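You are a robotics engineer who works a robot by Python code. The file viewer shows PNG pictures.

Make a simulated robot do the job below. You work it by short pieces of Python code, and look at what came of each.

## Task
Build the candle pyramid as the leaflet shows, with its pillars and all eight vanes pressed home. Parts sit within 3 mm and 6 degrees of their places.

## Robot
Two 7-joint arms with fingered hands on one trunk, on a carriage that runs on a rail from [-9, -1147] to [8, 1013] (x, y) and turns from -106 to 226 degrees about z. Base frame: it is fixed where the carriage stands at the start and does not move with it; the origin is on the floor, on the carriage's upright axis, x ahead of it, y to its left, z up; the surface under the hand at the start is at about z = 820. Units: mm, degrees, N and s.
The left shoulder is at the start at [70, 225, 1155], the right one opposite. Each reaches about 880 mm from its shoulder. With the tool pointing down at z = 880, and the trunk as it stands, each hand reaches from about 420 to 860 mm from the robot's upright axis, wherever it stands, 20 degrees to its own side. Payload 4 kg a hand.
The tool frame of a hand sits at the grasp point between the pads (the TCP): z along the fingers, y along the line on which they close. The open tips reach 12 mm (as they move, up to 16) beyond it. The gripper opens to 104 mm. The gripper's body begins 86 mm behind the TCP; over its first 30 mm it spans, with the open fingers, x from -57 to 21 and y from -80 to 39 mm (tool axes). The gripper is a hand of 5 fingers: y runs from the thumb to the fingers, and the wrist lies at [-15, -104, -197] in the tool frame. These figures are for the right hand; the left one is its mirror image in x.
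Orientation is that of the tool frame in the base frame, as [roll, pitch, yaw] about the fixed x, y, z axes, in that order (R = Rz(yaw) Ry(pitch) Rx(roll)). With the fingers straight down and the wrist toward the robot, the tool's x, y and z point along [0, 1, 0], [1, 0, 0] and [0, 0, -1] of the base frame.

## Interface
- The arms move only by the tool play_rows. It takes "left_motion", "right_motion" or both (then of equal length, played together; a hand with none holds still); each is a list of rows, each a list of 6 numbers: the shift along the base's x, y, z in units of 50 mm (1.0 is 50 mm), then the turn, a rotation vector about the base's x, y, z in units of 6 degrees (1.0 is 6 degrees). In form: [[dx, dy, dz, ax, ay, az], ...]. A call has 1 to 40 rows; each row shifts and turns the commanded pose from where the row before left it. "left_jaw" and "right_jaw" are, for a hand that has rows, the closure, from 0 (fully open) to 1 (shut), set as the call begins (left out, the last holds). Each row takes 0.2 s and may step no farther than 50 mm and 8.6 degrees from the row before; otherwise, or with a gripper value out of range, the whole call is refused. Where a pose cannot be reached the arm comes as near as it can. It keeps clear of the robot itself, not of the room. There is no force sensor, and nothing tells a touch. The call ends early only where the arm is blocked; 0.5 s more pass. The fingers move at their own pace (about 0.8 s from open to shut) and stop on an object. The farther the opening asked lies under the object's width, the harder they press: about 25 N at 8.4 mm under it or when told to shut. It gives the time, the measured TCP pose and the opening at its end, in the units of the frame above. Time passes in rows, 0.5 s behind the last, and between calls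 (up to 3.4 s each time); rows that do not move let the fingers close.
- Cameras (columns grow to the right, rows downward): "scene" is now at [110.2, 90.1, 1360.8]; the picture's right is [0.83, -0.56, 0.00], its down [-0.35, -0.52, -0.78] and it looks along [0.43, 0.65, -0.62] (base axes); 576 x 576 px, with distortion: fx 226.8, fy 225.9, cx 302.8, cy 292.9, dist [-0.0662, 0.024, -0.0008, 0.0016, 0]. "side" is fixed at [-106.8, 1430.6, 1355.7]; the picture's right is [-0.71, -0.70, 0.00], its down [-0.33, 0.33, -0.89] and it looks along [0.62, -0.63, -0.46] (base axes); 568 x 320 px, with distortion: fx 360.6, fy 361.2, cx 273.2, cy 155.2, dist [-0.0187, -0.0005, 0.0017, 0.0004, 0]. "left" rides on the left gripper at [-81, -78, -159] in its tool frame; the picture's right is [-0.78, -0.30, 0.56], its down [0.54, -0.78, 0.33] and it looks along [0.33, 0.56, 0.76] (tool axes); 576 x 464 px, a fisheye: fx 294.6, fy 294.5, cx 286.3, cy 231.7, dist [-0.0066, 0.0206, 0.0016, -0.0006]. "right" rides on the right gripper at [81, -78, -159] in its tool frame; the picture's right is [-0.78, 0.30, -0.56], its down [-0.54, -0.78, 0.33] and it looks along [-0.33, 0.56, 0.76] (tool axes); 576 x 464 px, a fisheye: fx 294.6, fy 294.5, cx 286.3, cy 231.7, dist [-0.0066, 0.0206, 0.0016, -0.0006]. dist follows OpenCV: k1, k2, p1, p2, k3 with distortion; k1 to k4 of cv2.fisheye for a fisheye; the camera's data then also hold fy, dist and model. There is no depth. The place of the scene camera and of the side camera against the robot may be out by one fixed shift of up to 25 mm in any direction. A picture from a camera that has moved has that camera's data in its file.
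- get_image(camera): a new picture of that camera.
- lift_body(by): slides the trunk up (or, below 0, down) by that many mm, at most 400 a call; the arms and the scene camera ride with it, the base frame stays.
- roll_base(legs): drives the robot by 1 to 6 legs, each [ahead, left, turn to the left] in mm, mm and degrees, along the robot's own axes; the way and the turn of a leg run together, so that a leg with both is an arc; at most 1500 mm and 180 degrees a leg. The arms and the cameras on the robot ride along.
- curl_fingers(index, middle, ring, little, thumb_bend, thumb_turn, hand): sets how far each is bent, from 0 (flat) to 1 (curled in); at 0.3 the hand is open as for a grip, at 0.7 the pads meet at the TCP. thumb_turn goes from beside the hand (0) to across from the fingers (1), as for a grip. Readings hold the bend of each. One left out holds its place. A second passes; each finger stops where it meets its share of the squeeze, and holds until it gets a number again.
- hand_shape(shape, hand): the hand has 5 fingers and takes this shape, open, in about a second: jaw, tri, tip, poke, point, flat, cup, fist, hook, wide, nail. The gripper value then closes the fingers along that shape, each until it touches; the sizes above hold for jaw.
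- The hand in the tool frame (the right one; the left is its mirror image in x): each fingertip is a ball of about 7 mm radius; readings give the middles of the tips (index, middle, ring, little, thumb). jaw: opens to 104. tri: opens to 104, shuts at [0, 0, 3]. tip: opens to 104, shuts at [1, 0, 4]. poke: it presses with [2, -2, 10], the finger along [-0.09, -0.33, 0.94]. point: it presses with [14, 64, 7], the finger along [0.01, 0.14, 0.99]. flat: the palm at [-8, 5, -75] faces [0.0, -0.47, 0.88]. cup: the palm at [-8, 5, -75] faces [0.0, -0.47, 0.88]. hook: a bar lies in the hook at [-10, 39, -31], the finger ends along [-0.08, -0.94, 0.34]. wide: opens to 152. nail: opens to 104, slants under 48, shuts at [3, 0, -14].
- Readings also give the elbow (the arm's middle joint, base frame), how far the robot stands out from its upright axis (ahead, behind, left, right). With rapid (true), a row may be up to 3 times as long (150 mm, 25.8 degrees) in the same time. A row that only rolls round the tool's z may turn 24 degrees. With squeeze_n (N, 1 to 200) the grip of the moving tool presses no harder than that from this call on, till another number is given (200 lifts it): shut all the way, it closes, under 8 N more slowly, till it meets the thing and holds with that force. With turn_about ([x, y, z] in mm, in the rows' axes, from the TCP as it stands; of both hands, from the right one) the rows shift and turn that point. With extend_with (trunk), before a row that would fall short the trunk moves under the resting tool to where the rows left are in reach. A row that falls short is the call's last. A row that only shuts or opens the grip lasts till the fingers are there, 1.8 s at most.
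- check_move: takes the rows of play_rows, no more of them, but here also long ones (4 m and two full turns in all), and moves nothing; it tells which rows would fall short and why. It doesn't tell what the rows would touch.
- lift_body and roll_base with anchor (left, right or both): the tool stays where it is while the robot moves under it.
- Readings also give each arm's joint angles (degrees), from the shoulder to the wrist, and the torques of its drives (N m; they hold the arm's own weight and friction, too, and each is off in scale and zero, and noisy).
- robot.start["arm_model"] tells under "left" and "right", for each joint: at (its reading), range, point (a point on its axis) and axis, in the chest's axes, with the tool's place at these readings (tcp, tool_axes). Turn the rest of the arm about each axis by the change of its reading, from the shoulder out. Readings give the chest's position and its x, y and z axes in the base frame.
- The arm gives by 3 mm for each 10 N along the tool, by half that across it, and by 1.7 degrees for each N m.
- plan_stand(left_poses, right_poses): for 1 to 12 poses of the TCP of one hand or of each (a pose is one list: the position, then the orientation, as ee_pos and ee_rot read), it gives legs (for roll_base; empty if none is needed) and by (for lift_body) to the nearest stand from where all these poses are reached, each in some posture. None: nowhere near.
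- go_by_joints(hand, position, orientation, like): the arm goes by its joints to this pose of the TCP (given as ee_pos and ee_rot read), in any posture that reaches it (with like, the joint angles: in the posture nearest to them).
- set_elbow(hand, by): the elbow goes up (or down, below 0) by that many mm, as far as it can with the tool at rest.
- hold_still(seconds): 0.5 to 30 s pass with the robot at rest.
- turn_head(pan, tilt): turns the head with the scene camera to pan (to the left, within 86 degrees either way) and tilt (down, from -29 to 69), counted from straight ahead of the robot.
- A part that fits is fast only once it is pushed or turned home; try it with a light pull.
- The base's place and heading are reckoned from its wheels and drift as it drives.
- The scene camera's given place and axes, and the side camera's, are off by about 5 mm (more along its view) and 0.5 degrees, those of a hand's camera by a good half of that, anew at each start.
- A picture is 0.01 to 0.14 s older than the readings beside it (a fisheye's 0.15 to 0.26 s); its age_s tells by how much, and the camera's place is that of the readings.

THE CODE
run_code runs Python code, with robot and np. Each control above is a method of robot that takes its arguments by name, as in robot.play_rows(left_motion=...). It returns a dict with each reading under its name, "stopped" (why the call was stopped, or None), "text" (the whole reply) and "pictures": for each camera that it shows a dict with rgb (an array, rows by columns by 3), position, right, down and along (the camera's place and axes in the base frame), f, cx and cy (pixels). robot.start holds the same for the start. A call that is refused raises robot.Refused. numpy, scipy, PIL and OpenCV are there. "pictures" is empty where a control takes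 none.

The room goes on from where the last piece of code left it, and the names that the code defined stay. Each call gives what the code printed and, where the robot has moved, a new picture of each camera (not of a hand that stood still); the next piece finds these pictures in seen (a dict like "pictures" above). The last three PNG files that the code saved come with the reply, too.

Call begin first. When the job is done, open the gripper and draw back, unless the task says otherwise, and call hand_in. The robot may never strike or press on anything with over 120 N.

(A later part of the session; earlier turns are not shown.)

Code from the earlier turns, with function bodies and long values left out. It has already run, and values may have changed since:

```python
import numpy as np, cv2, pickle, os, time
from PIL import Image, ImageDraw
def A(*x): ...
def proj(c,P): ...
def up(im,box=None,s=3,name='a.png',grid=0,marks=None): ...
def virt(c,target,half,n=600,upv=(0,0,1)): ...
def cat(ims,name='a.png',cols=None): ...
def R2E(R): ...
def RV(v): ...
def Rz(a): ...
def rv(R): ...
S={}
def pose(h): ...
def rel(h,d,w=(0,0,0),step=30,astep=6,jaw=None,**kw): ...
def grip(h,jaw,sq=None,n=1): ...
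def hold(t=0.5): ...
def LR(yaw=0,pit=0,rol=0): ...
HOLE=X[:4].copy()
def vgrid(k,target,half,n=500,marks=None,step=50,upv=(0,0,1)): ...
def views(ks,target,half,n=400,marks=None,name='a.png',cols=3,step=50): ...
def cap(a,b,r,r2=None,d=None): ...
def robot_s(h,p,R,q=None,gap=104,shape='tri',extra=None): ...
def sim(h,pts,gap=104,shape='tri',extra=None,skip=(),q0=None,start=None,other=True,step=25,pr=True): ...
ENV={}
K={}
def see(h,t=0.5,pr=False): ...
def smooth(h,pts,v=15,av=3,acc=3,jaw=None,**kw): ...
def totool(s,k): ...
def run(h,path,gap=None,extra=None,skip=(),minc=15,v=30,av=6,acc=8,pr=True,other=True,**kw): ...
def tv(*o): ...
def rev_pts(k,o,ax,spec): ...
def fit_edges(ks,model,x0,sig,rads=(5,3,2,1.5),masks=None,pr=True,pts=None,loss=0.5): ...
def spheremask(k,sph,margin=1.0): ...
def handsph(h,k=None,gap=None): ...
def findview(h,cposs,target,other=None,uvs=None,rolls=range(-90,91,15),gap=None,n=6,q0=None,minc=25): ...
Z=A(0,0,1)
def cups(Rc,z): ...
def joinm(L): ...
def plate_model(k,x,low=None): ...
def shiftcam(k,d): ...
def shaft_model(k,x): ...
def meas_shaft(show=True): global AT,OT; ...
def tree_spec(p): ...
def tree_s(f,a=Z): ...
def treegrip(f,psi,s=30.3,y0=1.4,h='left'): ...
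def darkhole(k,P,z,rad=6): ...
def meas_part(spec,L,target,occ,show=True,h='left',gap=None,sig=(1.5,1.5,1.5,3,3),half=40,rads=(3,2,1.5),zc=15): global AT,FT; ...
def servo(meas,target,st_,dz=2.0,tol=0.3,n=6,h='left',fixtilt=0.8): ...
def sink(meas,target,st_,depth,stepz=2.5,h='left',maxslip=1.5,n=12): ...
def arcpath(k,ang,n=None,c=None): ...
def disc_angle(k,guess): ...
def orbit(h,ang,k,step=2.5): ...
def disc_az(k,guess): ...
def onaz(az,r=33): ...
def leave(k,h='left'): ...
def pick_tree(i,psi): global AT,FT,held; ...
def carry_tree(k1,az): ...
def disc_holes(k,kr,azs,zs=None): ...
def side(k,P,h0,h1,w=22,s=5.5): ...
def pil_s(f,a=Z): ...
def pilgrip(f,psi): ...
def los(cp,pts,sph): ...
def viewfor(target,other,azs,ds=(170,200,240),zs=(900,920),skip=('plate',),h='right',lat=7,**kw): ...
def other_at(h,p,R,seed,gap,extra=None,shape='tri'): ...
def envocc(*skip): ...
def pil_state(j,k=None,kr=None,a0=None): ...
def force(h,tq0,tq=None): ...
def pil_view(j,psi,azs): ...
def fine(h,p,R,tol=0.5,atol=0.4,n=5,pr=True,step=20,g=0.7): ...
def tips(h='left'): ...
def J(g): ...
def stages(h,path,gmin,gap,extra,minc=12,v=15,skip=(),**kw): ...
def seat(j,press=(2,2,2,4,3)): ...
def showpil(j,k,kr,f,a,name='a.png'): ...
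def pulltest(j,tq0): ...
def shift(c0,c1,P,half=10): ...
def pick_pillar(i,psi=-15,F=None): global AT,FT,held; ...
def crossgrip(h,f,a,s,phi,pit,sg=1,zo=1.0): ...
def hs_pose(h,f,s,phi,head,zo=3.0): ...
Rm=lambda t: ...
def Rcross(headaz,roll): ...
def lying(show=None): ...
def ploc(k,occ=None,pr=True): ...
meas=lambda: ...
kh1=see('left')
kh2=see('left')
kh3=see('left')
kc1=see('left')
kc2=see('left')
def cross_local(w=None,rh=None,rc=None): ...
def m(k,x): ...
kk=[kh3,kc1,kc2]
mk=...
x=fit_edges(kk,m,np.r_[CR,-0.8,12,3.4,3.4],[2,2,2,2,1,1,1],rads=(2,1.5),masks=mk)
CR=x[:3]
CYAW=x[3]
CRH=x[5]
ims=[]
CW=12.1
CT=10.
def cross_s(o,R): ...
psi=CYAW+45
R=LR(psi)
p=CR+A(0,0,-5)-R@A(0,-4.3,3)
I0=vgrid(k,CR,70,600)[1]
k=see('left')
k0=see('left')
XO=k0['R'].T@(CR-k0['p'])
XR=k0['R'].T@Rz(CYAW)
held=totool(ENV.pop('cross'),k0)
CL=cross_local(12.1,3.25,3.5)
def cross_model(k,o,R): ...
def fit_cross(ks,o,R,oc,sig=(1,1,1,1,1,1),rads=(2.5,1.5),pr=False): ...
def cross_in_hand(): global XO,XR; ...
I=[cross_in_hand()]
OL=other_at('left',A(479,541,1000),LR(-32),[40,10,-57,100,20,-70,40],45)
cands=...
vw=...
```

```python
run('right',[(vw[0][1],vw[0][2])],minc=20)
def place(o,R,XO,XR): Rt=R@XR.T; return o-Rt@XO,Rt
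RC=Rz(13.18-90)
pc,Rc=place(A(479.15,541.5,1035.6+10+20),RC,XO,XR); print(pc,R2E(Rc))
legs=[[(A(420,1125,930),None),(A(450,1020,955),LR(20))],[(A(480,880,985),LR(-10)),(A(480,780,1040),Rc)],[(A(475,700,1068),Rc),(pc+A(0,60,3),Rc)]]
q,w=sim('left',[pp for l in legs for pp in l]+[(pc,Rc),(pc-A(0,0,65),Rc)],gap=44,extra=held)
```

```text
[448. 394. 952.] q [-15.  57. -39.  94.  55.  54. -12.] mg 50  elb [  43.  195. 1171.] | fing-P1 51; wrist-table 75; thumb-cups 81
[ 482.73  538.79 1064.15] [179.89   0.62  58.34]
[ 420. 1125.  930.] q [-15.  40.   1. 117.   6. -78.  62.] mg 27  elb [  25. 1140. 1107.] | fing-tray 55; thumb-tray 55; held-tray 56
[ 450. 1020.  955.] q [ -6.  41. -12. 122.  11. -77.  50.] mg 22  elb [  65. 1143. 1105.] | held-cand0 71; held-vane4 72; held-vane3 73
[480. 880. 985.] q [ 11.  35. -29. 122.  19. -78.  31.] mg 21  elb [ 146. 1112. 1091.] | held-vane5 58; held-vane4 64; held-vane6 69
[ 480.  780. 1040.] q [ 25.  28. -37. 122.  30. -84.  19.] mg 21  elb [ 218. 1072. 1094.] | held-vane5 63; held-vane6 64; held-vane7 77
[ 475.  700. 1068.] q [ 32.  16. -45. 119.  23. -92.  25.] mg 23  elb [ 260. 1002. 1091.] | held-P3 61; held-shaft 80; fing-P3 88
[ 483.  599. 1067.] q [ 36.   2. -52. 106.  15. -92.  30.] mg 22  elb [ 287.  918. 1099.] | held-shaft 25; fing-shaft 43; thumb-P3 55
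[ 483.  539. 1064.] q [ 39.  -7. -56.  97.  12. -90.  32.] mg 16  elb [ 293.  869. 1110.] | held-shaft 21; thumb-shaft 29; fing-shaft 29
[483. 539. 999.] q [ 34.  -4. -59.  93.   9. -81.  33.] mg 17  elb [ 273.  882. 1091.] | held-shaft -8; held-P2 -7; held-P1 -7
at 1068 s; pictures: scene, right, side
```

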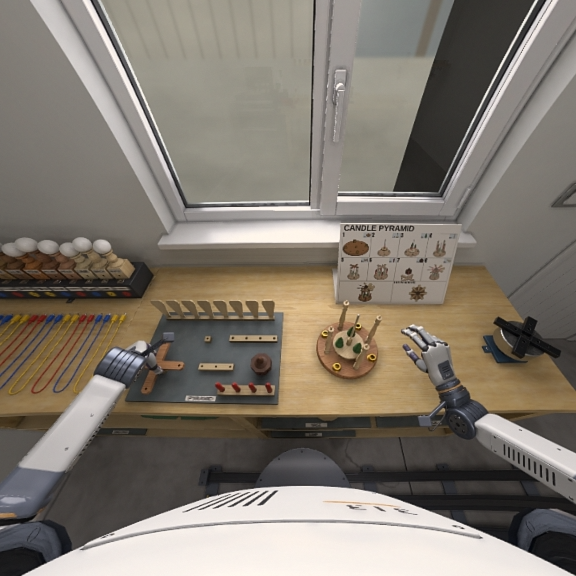

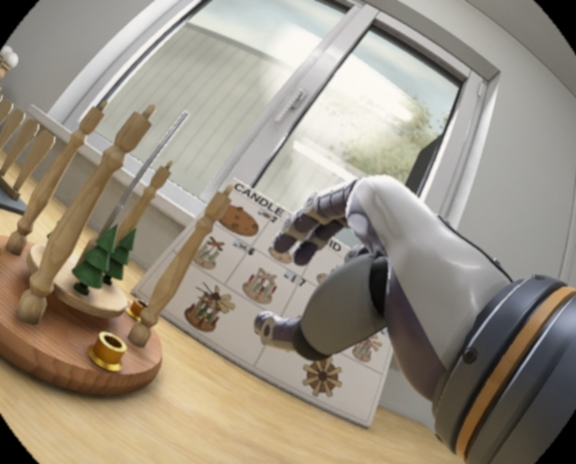

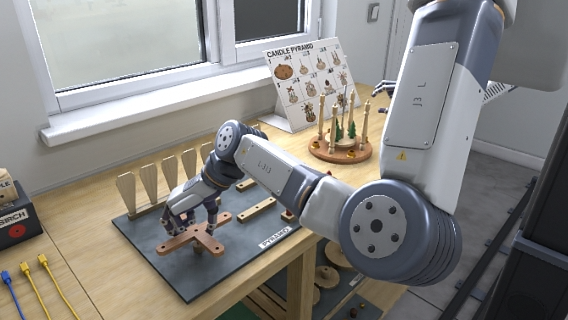

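```python
stages('left',legs,40.5,44,held,v=20)
I=cross_in_hand()
k=K['left']; kr=see('right',0); occ=envocc()
hw=np.c_[held[:,:3]@k['R'].T+k['p'],held[:,3]]; oc=np.vstack([handsph('left',k),hw])
k=ploc(k,np.vstack([oc,occ])); kr=ploc(kr,np.vstack([oc,occ]))
views([k,kr],A(479,541,1005),95,900)
```

```text
[451.1, 1020.2, 955.5] 43.1 [ -8.7  29.2   3.7   8.3  28.7   4.    1.4 -28.8   2.8]
[481.2, 781.0, 1040.1] 42.9 [ -8.7  29.2   3.7   8.3  28.7   4.    1.4 -28.8   2.8]
[482.0, 599.3, 1067.5] 42.9 [ -8.7  29.2   3.7   8.3  28.7   4.    1.4 -28.8   2.8]
fit [ 0.23  0.22 -0.69 -0.61 -0.01 -0.29] sd [0.29 0.13 0.64 0.55 0.68 0.13] n 27 med 0.23
o [ 478.4   601.57 1068.02] rot [ -0.78  -0.39 -77.12] XO [ 0.73 -4.39 -0.78] 42.9 [ -8.7  29.2   3.7   8.3  28.7   4.    1.4 -28.8   2.8]
fit [ 0.36 -0.2   0.04] sd [0.28 0.27 0.55] n 18 med 0.16
fit [ 0.04 -0.19 -0.03] sd [0.85 0.39 0.6 ] n 3 med 0.10
at 1081 s; pictures: scene, left, side, a.png
```

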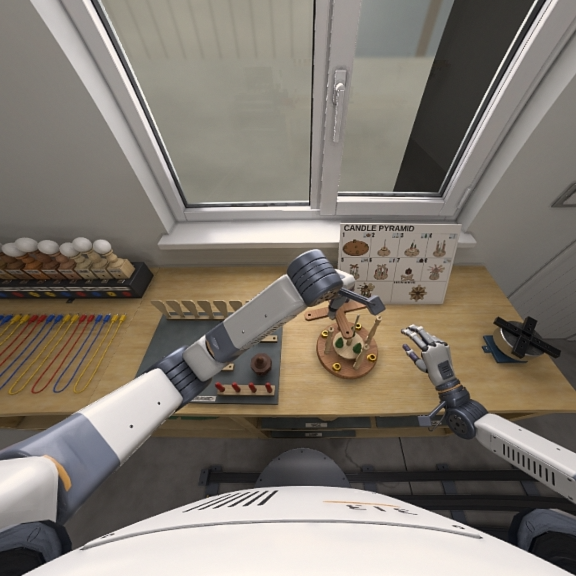

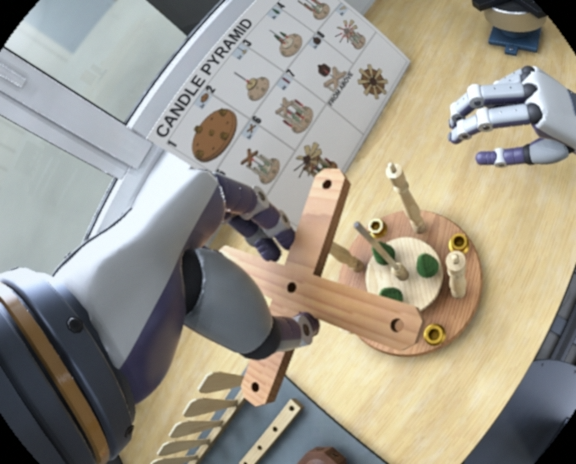

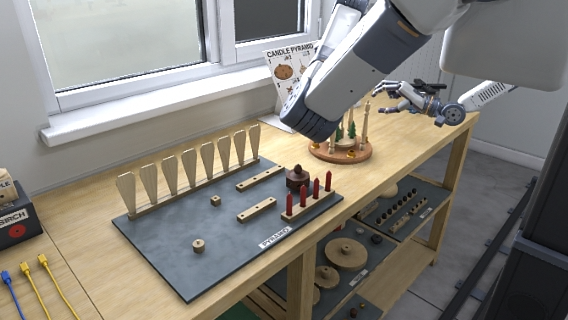

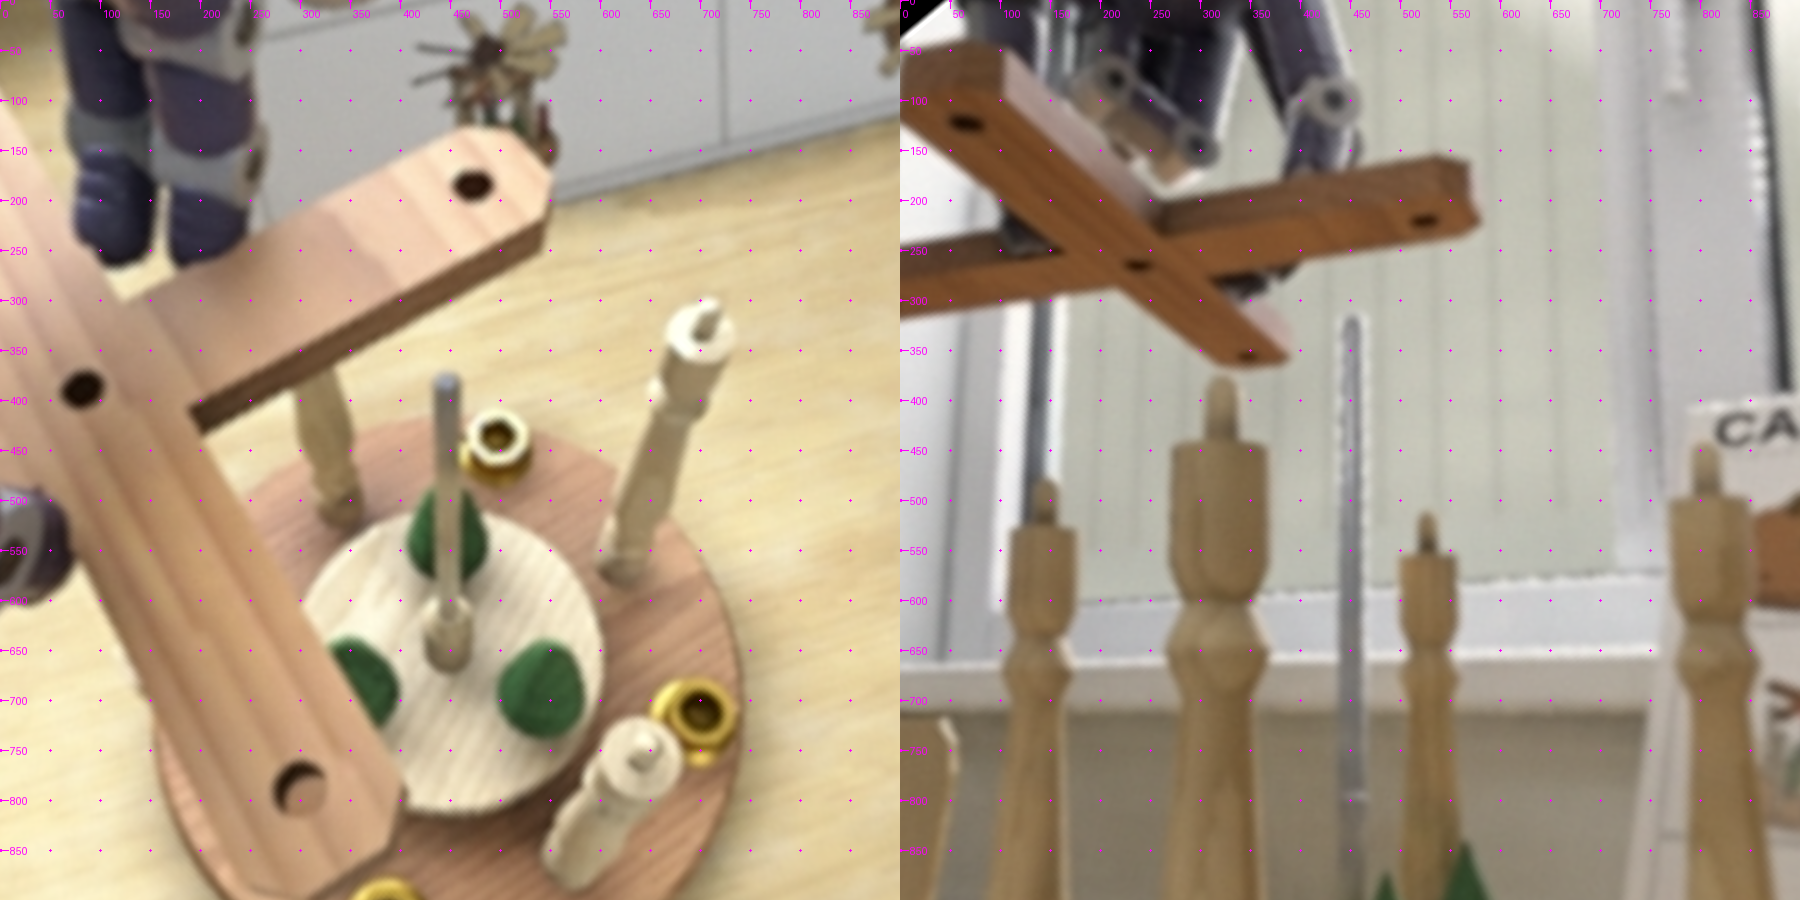

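```python
TOP=tv((0,(447,381)),(1,(451,318)))
print(tv((0,(710,305)),(1,(806,446)))-HOLE[1],tv((0,(648,742)),(1,(322,379)))-HOLE[2])
def pegs_model(k,x):
    L=[rev_pts(k,HOLE[j]+x,Z,[('s',137,148,7.8,7.8,3),('s',153,157,2.9,2.9,2)]+([('c',150,7.8,10)] if k['cam']=='left' else [('c',150,7.8,3,'near')])) for j in range(4)]
    L.append(plate_model(k,x)); return joinm(L)
def ploc2(k,oc,pr=False):
    sm=spheremask(k,oc,1); x=fit_edges([k],pegs_model,np.zeros(3),[.7,.7,.6],rads=(2,1.5),masks=[sm],pr=pr); return shiftcam(k,-x)
occ=envocc('P0','P1','P2','P3')
def meas_cross(show=True,half=90,zc=None):
    global XO,XR
    k=see('left'); kr=see('right',0); hs=handsph('left',k)
    o,R=k['p']+k['R']@XO,k['R']@XR; oc=np.vstack([hs,occ,cross_s(o,R)])
    k=ploc2(k,oc); kr=ploc2(kr,oc); o=k['p']+k['R']@XO
    ps=np.vstack([ENV['P%d'%j] for j in range(4)]+[ENV['shaft']])
    o,R=fit_cross([k,kr],o,R,np.vstack([hs,ps]),sig=(.8,.8,.8,.6,.6,.6))
    XO=k['R'].T@(o-k['p']); XR=k['R'].T@R
    print('bottom centre',o-CT*R[:,2]-A(479.15,541.5,0),'rot',rv(R@RC.T),'XO',XO,S['left_finger_gap'])
    if show:
        ims=[]
        for c in(k,kr):
            v=virt(c,o-A(0,0,10),half,900); ims.append(up(v,None,1,None,marks=proj(v,np.vstack([cross_model(c,o,R)[0],pegs_model(c,np.zeros(3))[0],TOP]))))
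        cat(ims)
    return k,kr,o,R
def move_cross(st_,o1,R1,**kw):
    k,kr,o,R=st_; dR=R1@R.T; p1=o1+dR@(k['p']-o); w=rv(dR)
    if np.linalg.norm(w)<0.25: w=np.zeros(3); p1=o1+k['p']-o
    return rel('left',p1-k['p'],w,**kw)
st_=meas_cross(False)
move_cross(st_,TOP+A(0,0,CT+10),RC,step=10,astep=1); st_=meas_cross(False)
move_cross(st_,TOP+A(0,0,CT+3),RC,step=4,astep=1); st_=meas_cross(); print(TOP-A(479.15,541.5,0))
```

```text
tri [ 479.17  541.19 1033.88] res [ 1.23 -1.28 -1.88  0.78]
tri [ 496.6   471.19 1001.37] res [ 2.06 -1.5  -1.81  1.21]
tri [ 409.71  524.67 1002.11] res [ 2.15 -2.8  -2.84  0.78]
[  1.08  -0.21 161.1 ] [  0.68  -0.38 162.03]
bottom centre [  -1.37   59.94 1057.57] rot [-1.28  1.13 -0.32] XO [ 0.68 -4.35 -0.49] 42.9
bottom centre [   0.56   -0.79 1044.32] rot [-0.5   0.9  -0.37] XO [ 0.71 -4.21 -0.21] 42.9
bottom centre [   0.52    0.02 1036.93] rot [-0.24  0.15  0.17] XO [ 0.57 -4.12  0.11] 42.9
[   0.02   -0.31 1033.88]
at 1085 s; pictures: scene, left, side, a.png
```

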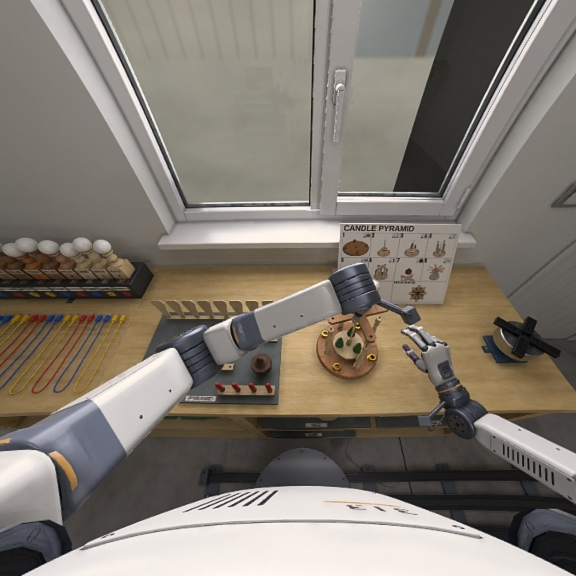

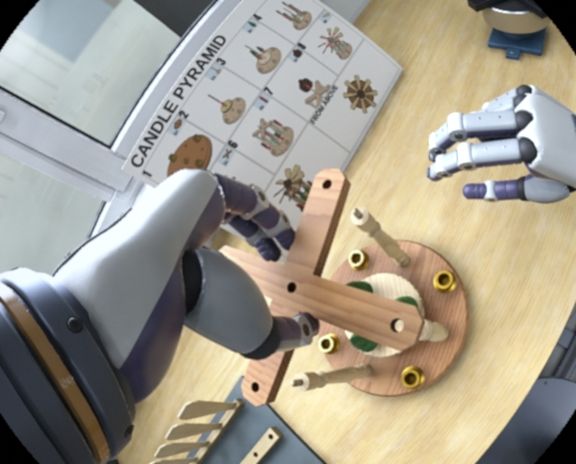

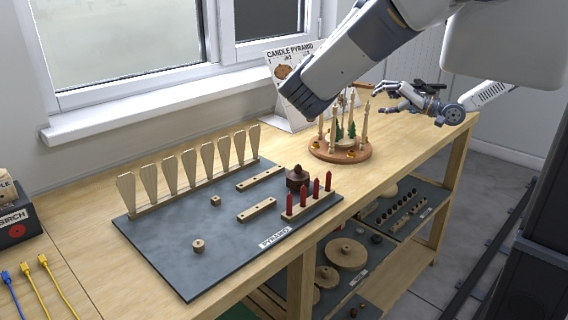

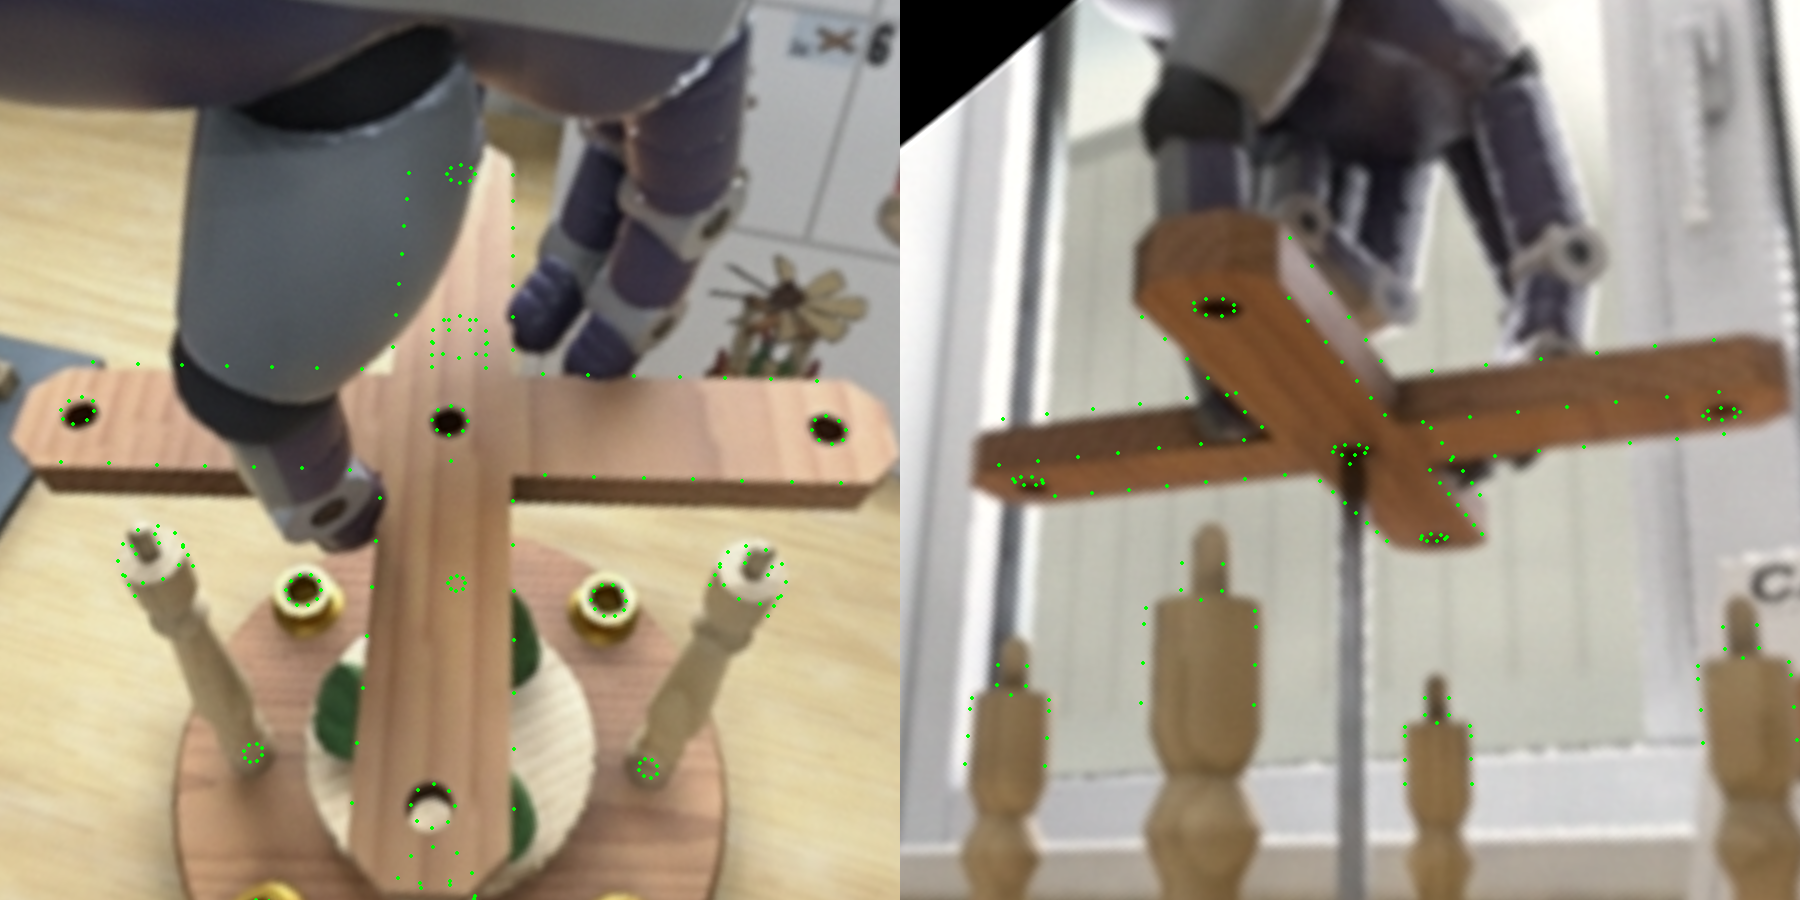

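```python
C0=A(479.15,541.5,0)
move_cross(st_,A(*TOP[:2],TOP[2]+CT-3),RC,step=1.5,astep=1); st_=meas_cross(False)
move_cross(st_,A(*TOP[:2],TOP[2]-3),RC,step=2.5,astep=1); st_=meas_cross(False)
if abs(XO[2])<1.5:
    move_cross(st_,A(479.4,541.4,1002.3+CT+3),RC,step=3,astep=1); st_=meas_cross()
```

```text
bottom centre [  -0.45   -1.07 1030.37] rot [-0.05 -0.09  0.58] XO [ 0.42 -4.24  0.44] 42.5
bottom centre [  -0.26   -0.05 1020.17] rot [-0.15 -0.02  0.18] XO [ 0.33 -4.27  0.58] 42.5
bottom centre [  -0.34    1.57 1005.36] rot [ 0.02  0.01 -0.39] XO [ 0.53 -4.43  0.62] 42.3
at 1090 s; pictures: scene, left, side, a.png
```

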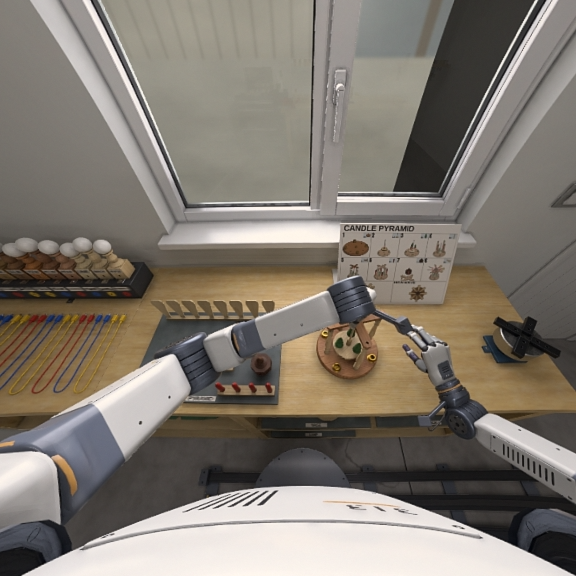

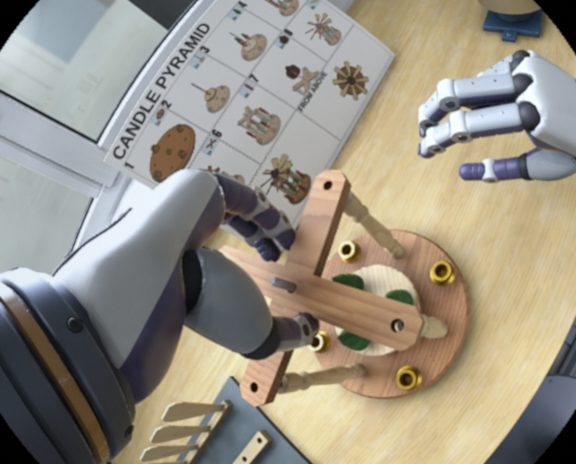

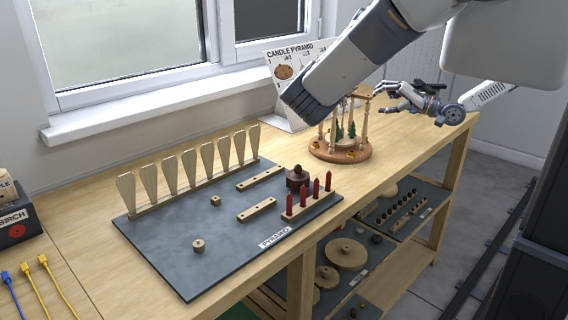

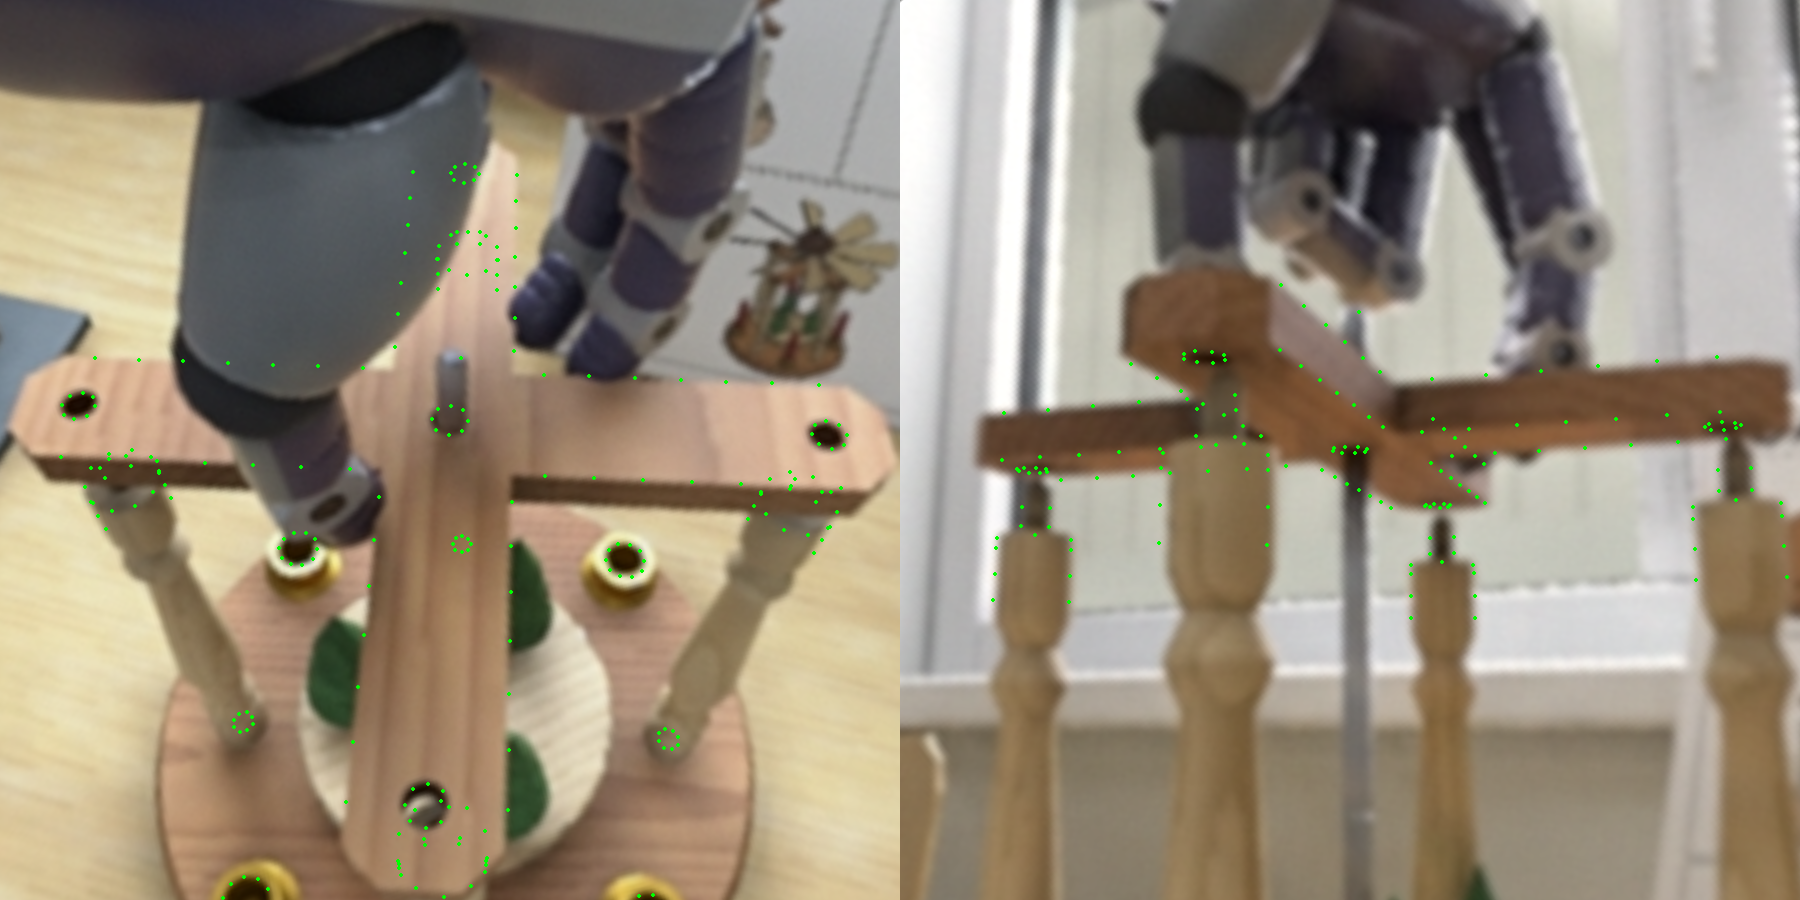

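```python
RC2=Rz(0.15)@RC; TC=A(479.6,541.3,0)
for z in(1003.5,1002.5):
    move_cross(st_,TC+A(0,0,z+CT),RC2,step=2,astep=1); st_=meas_cross(z<1003)
    
```

```text
bottom centre [   0.28   -1.39 1003.96] rot [-0.31  0.42  0.59] XO [ 0.56 -4.62  0.48] 42.8
bottom centre [   0.26   -0.1  1002.59] rot [ 0.26 -0.03 -0.63] XO [ 0.29 -4.67  0.52] 42.7
at 1093 s; pictures: scene, side, a.png
```

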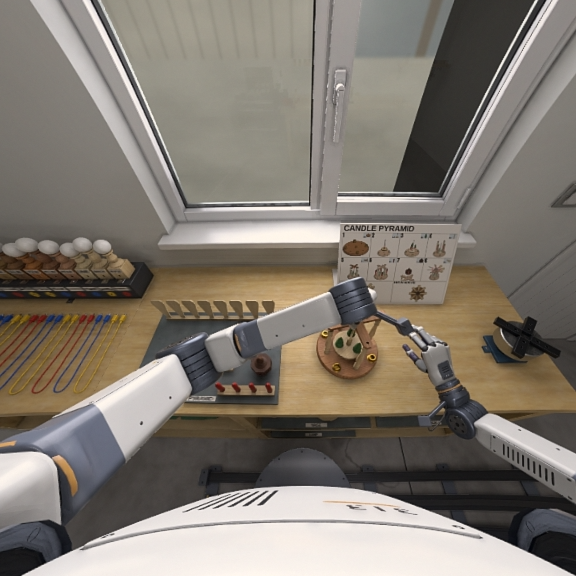

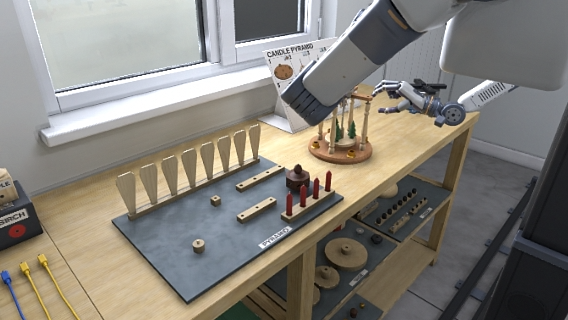

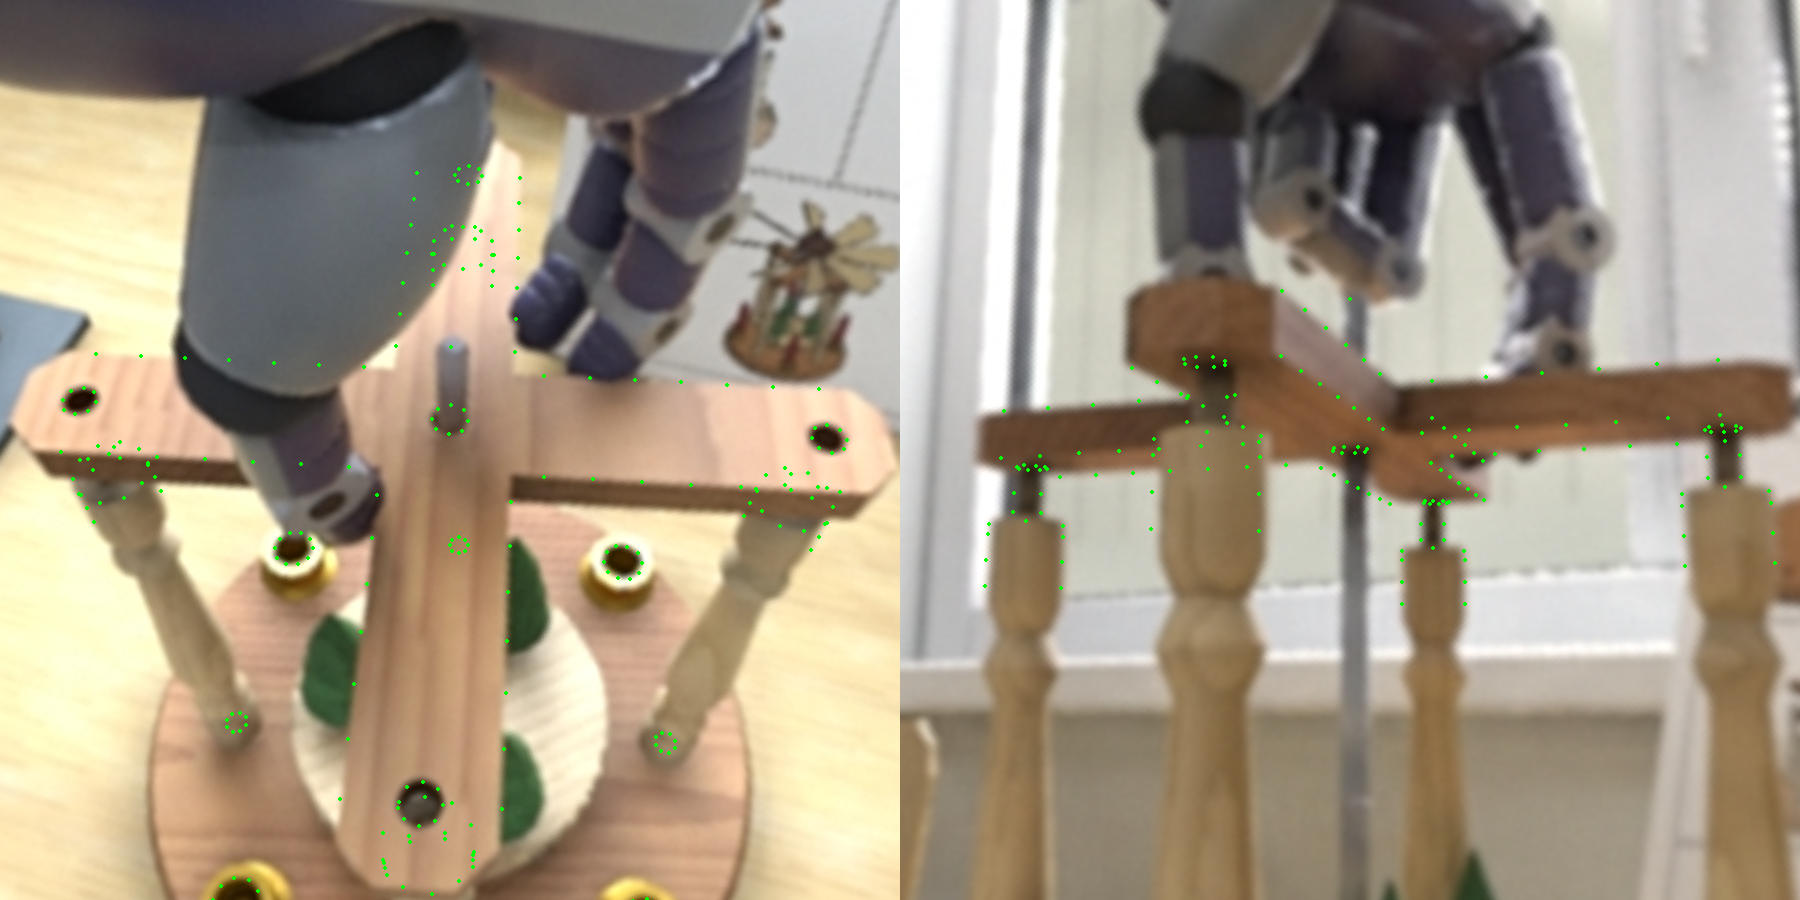

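```python
tq0=A(S['left_joint torques'])
rel('left',A(0.2,-0.3,-2.5),(0,0,0.35),step=1.3); st_=meas_cross(False); print(force('left',tq0))
for it in range(5):
    z=st_[2][2]-CT; rem=z-990.2
    if rem<0.4 or force('left',tq0)[2]<-6: break
    rel('left',A(0,0,-min(3,rem+0.7)),step=1.5); st_=meas_cross(False); print(force('left',tq0))
st_=meas_cross()
```

```text
bottom centre [   0.01   -0.3  1000.22] rot [ 0.35 -0.08  0.05] XO [ 0.08 -4.79  0.44] 42.8
[-0.25 -0.01  0.55]
bottom centre [  0.33  -0.63 997.17] rot [ 0.06 -0.1   0.31] XO [-0.03 -5.    0.38] 42.6
[1.12 0.43 0.15]
bottom centre [  0.08  -0.76 994.09] rot [ 0.31 -0.26  0.09] XO [ 0.19 -5.13  0.44] 42.3
[ 1.12 -1.82 -0.97]
bottom centre [  0.11  -0.53 990.81] rot [ 0.06 -0.22  0.36] XO [ 0.41 -4.97  0.52] 42.3
[ 0.3  -0.11 -0.08]
bottom centre [  0.4   -0.81 990.47] rot [-0.02 -0.3   0.36] XO [ 0.43 -4.95  0.58] 42.4
[ 1.52 -0.54 -1.78]
bottom centre [  0.54  -0.57 990.47] rot [ 0.   -0.32  0.34] XO [ 0.41 -4.95  0.49] 42.4
at 1099 s; pictures: scene, left, side, a.png
```

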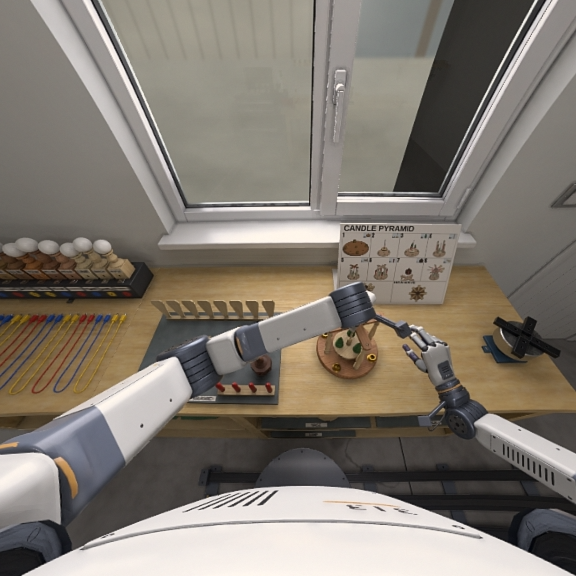

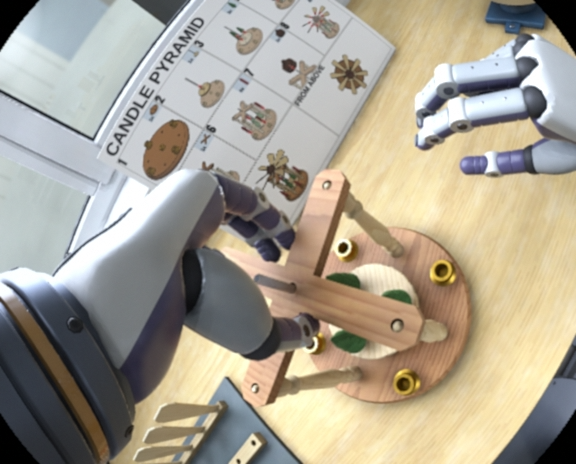

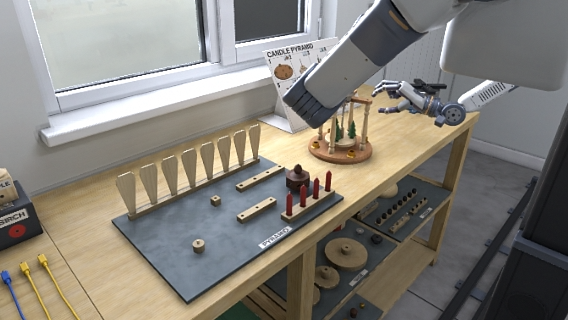

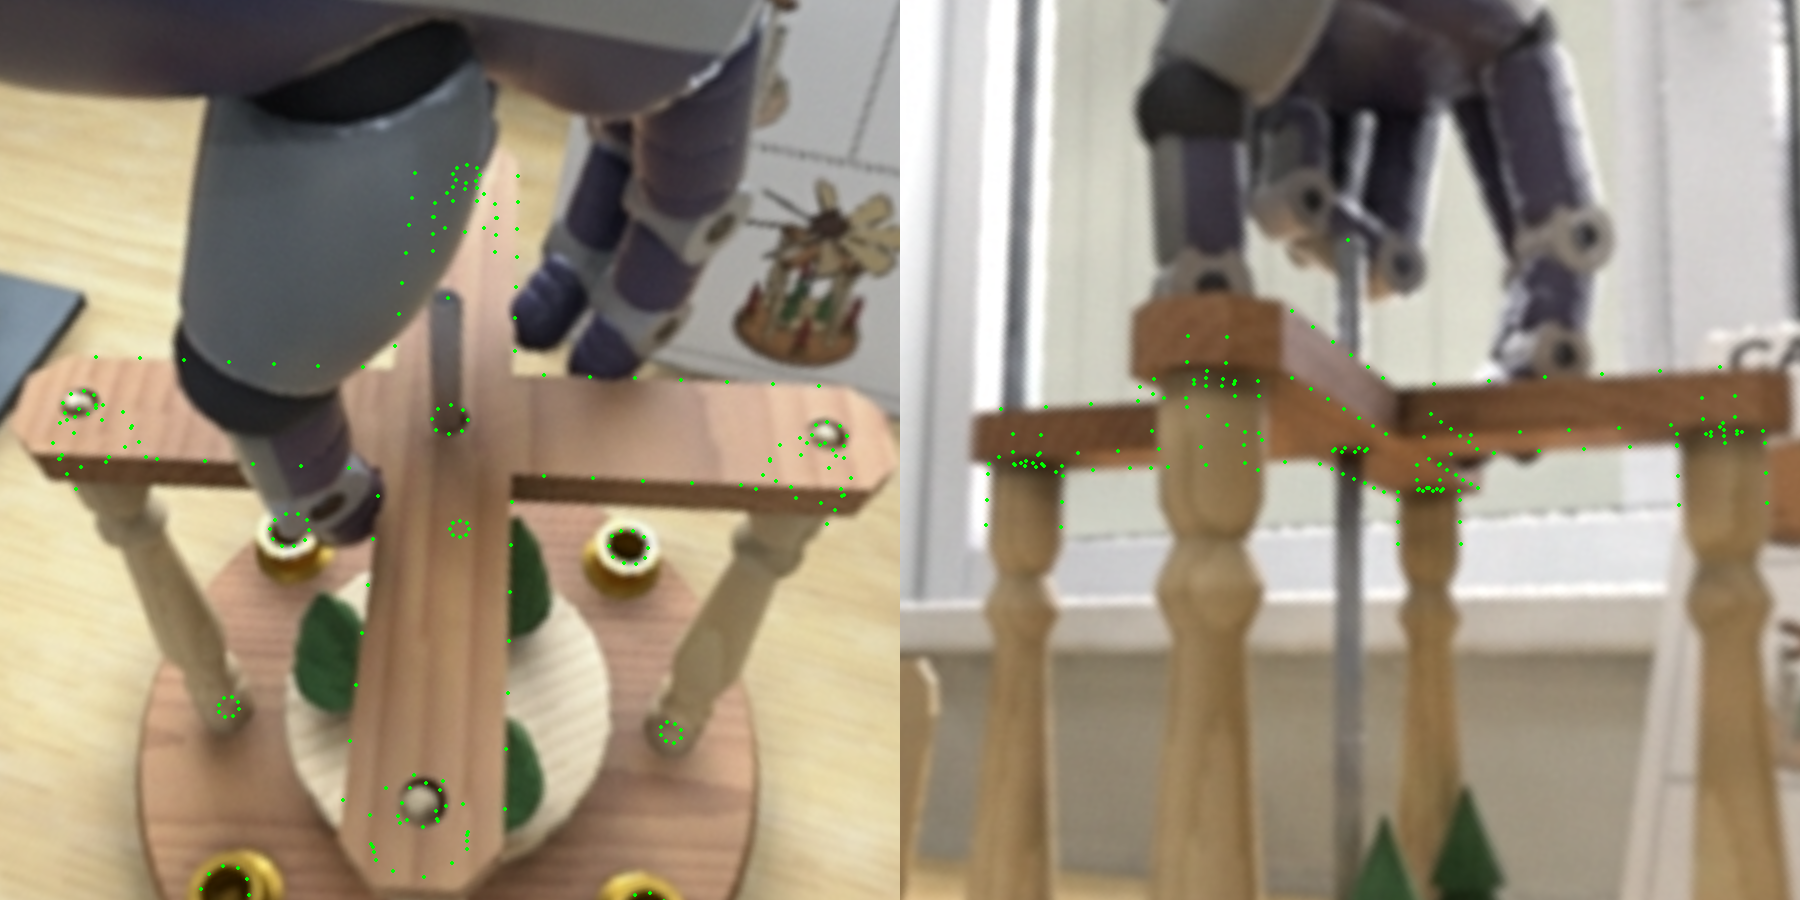

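```python
rel('left',A(0,0,-3.5),step=1.5); hold(0.5); print(force('left',tq0))
rel('left',A(0,0,3),step=1.5); grip('left',J(62))
p,R=pose('left'); smooth('left',[(p+A(0,0,60),R)],v=8)
ENV['cross']=cross_s(A(479.5,541.2,1000.3),Rz(13.3))
k=see('left'); kr=see('right',0)
o,R=fit_cross([k,kr],A(479.5,541.2,1000.3),Rz(13.3),np.vstack([handsph('left',k)]+[ENV['P%d'%j] for j in range(4)]),pr=True); print(o,rv(R))
views([kh1,kh2,kh3],A(345,857,870),100,620)
# the leaflet's steps 6-8 from an earlier close picture
vv=virt(kr,A(700,400,930),170,900); Image.fromarray(vv['rgb']).save('b.png')
```

```text
[ 0.6  -0.69 -5.68]
fit [ 0.29 -0.31  0.19 -0.02 -0.23  0.17] sd [0.13 0.11 0.12 0.17 0.25 0.11] n 84 med 0.11
[ 479.79  540.89 1000.49] [-0.05 -0.22 13.47]
at 1105 s; pictures: scene, left, side, a.png, b.png
```

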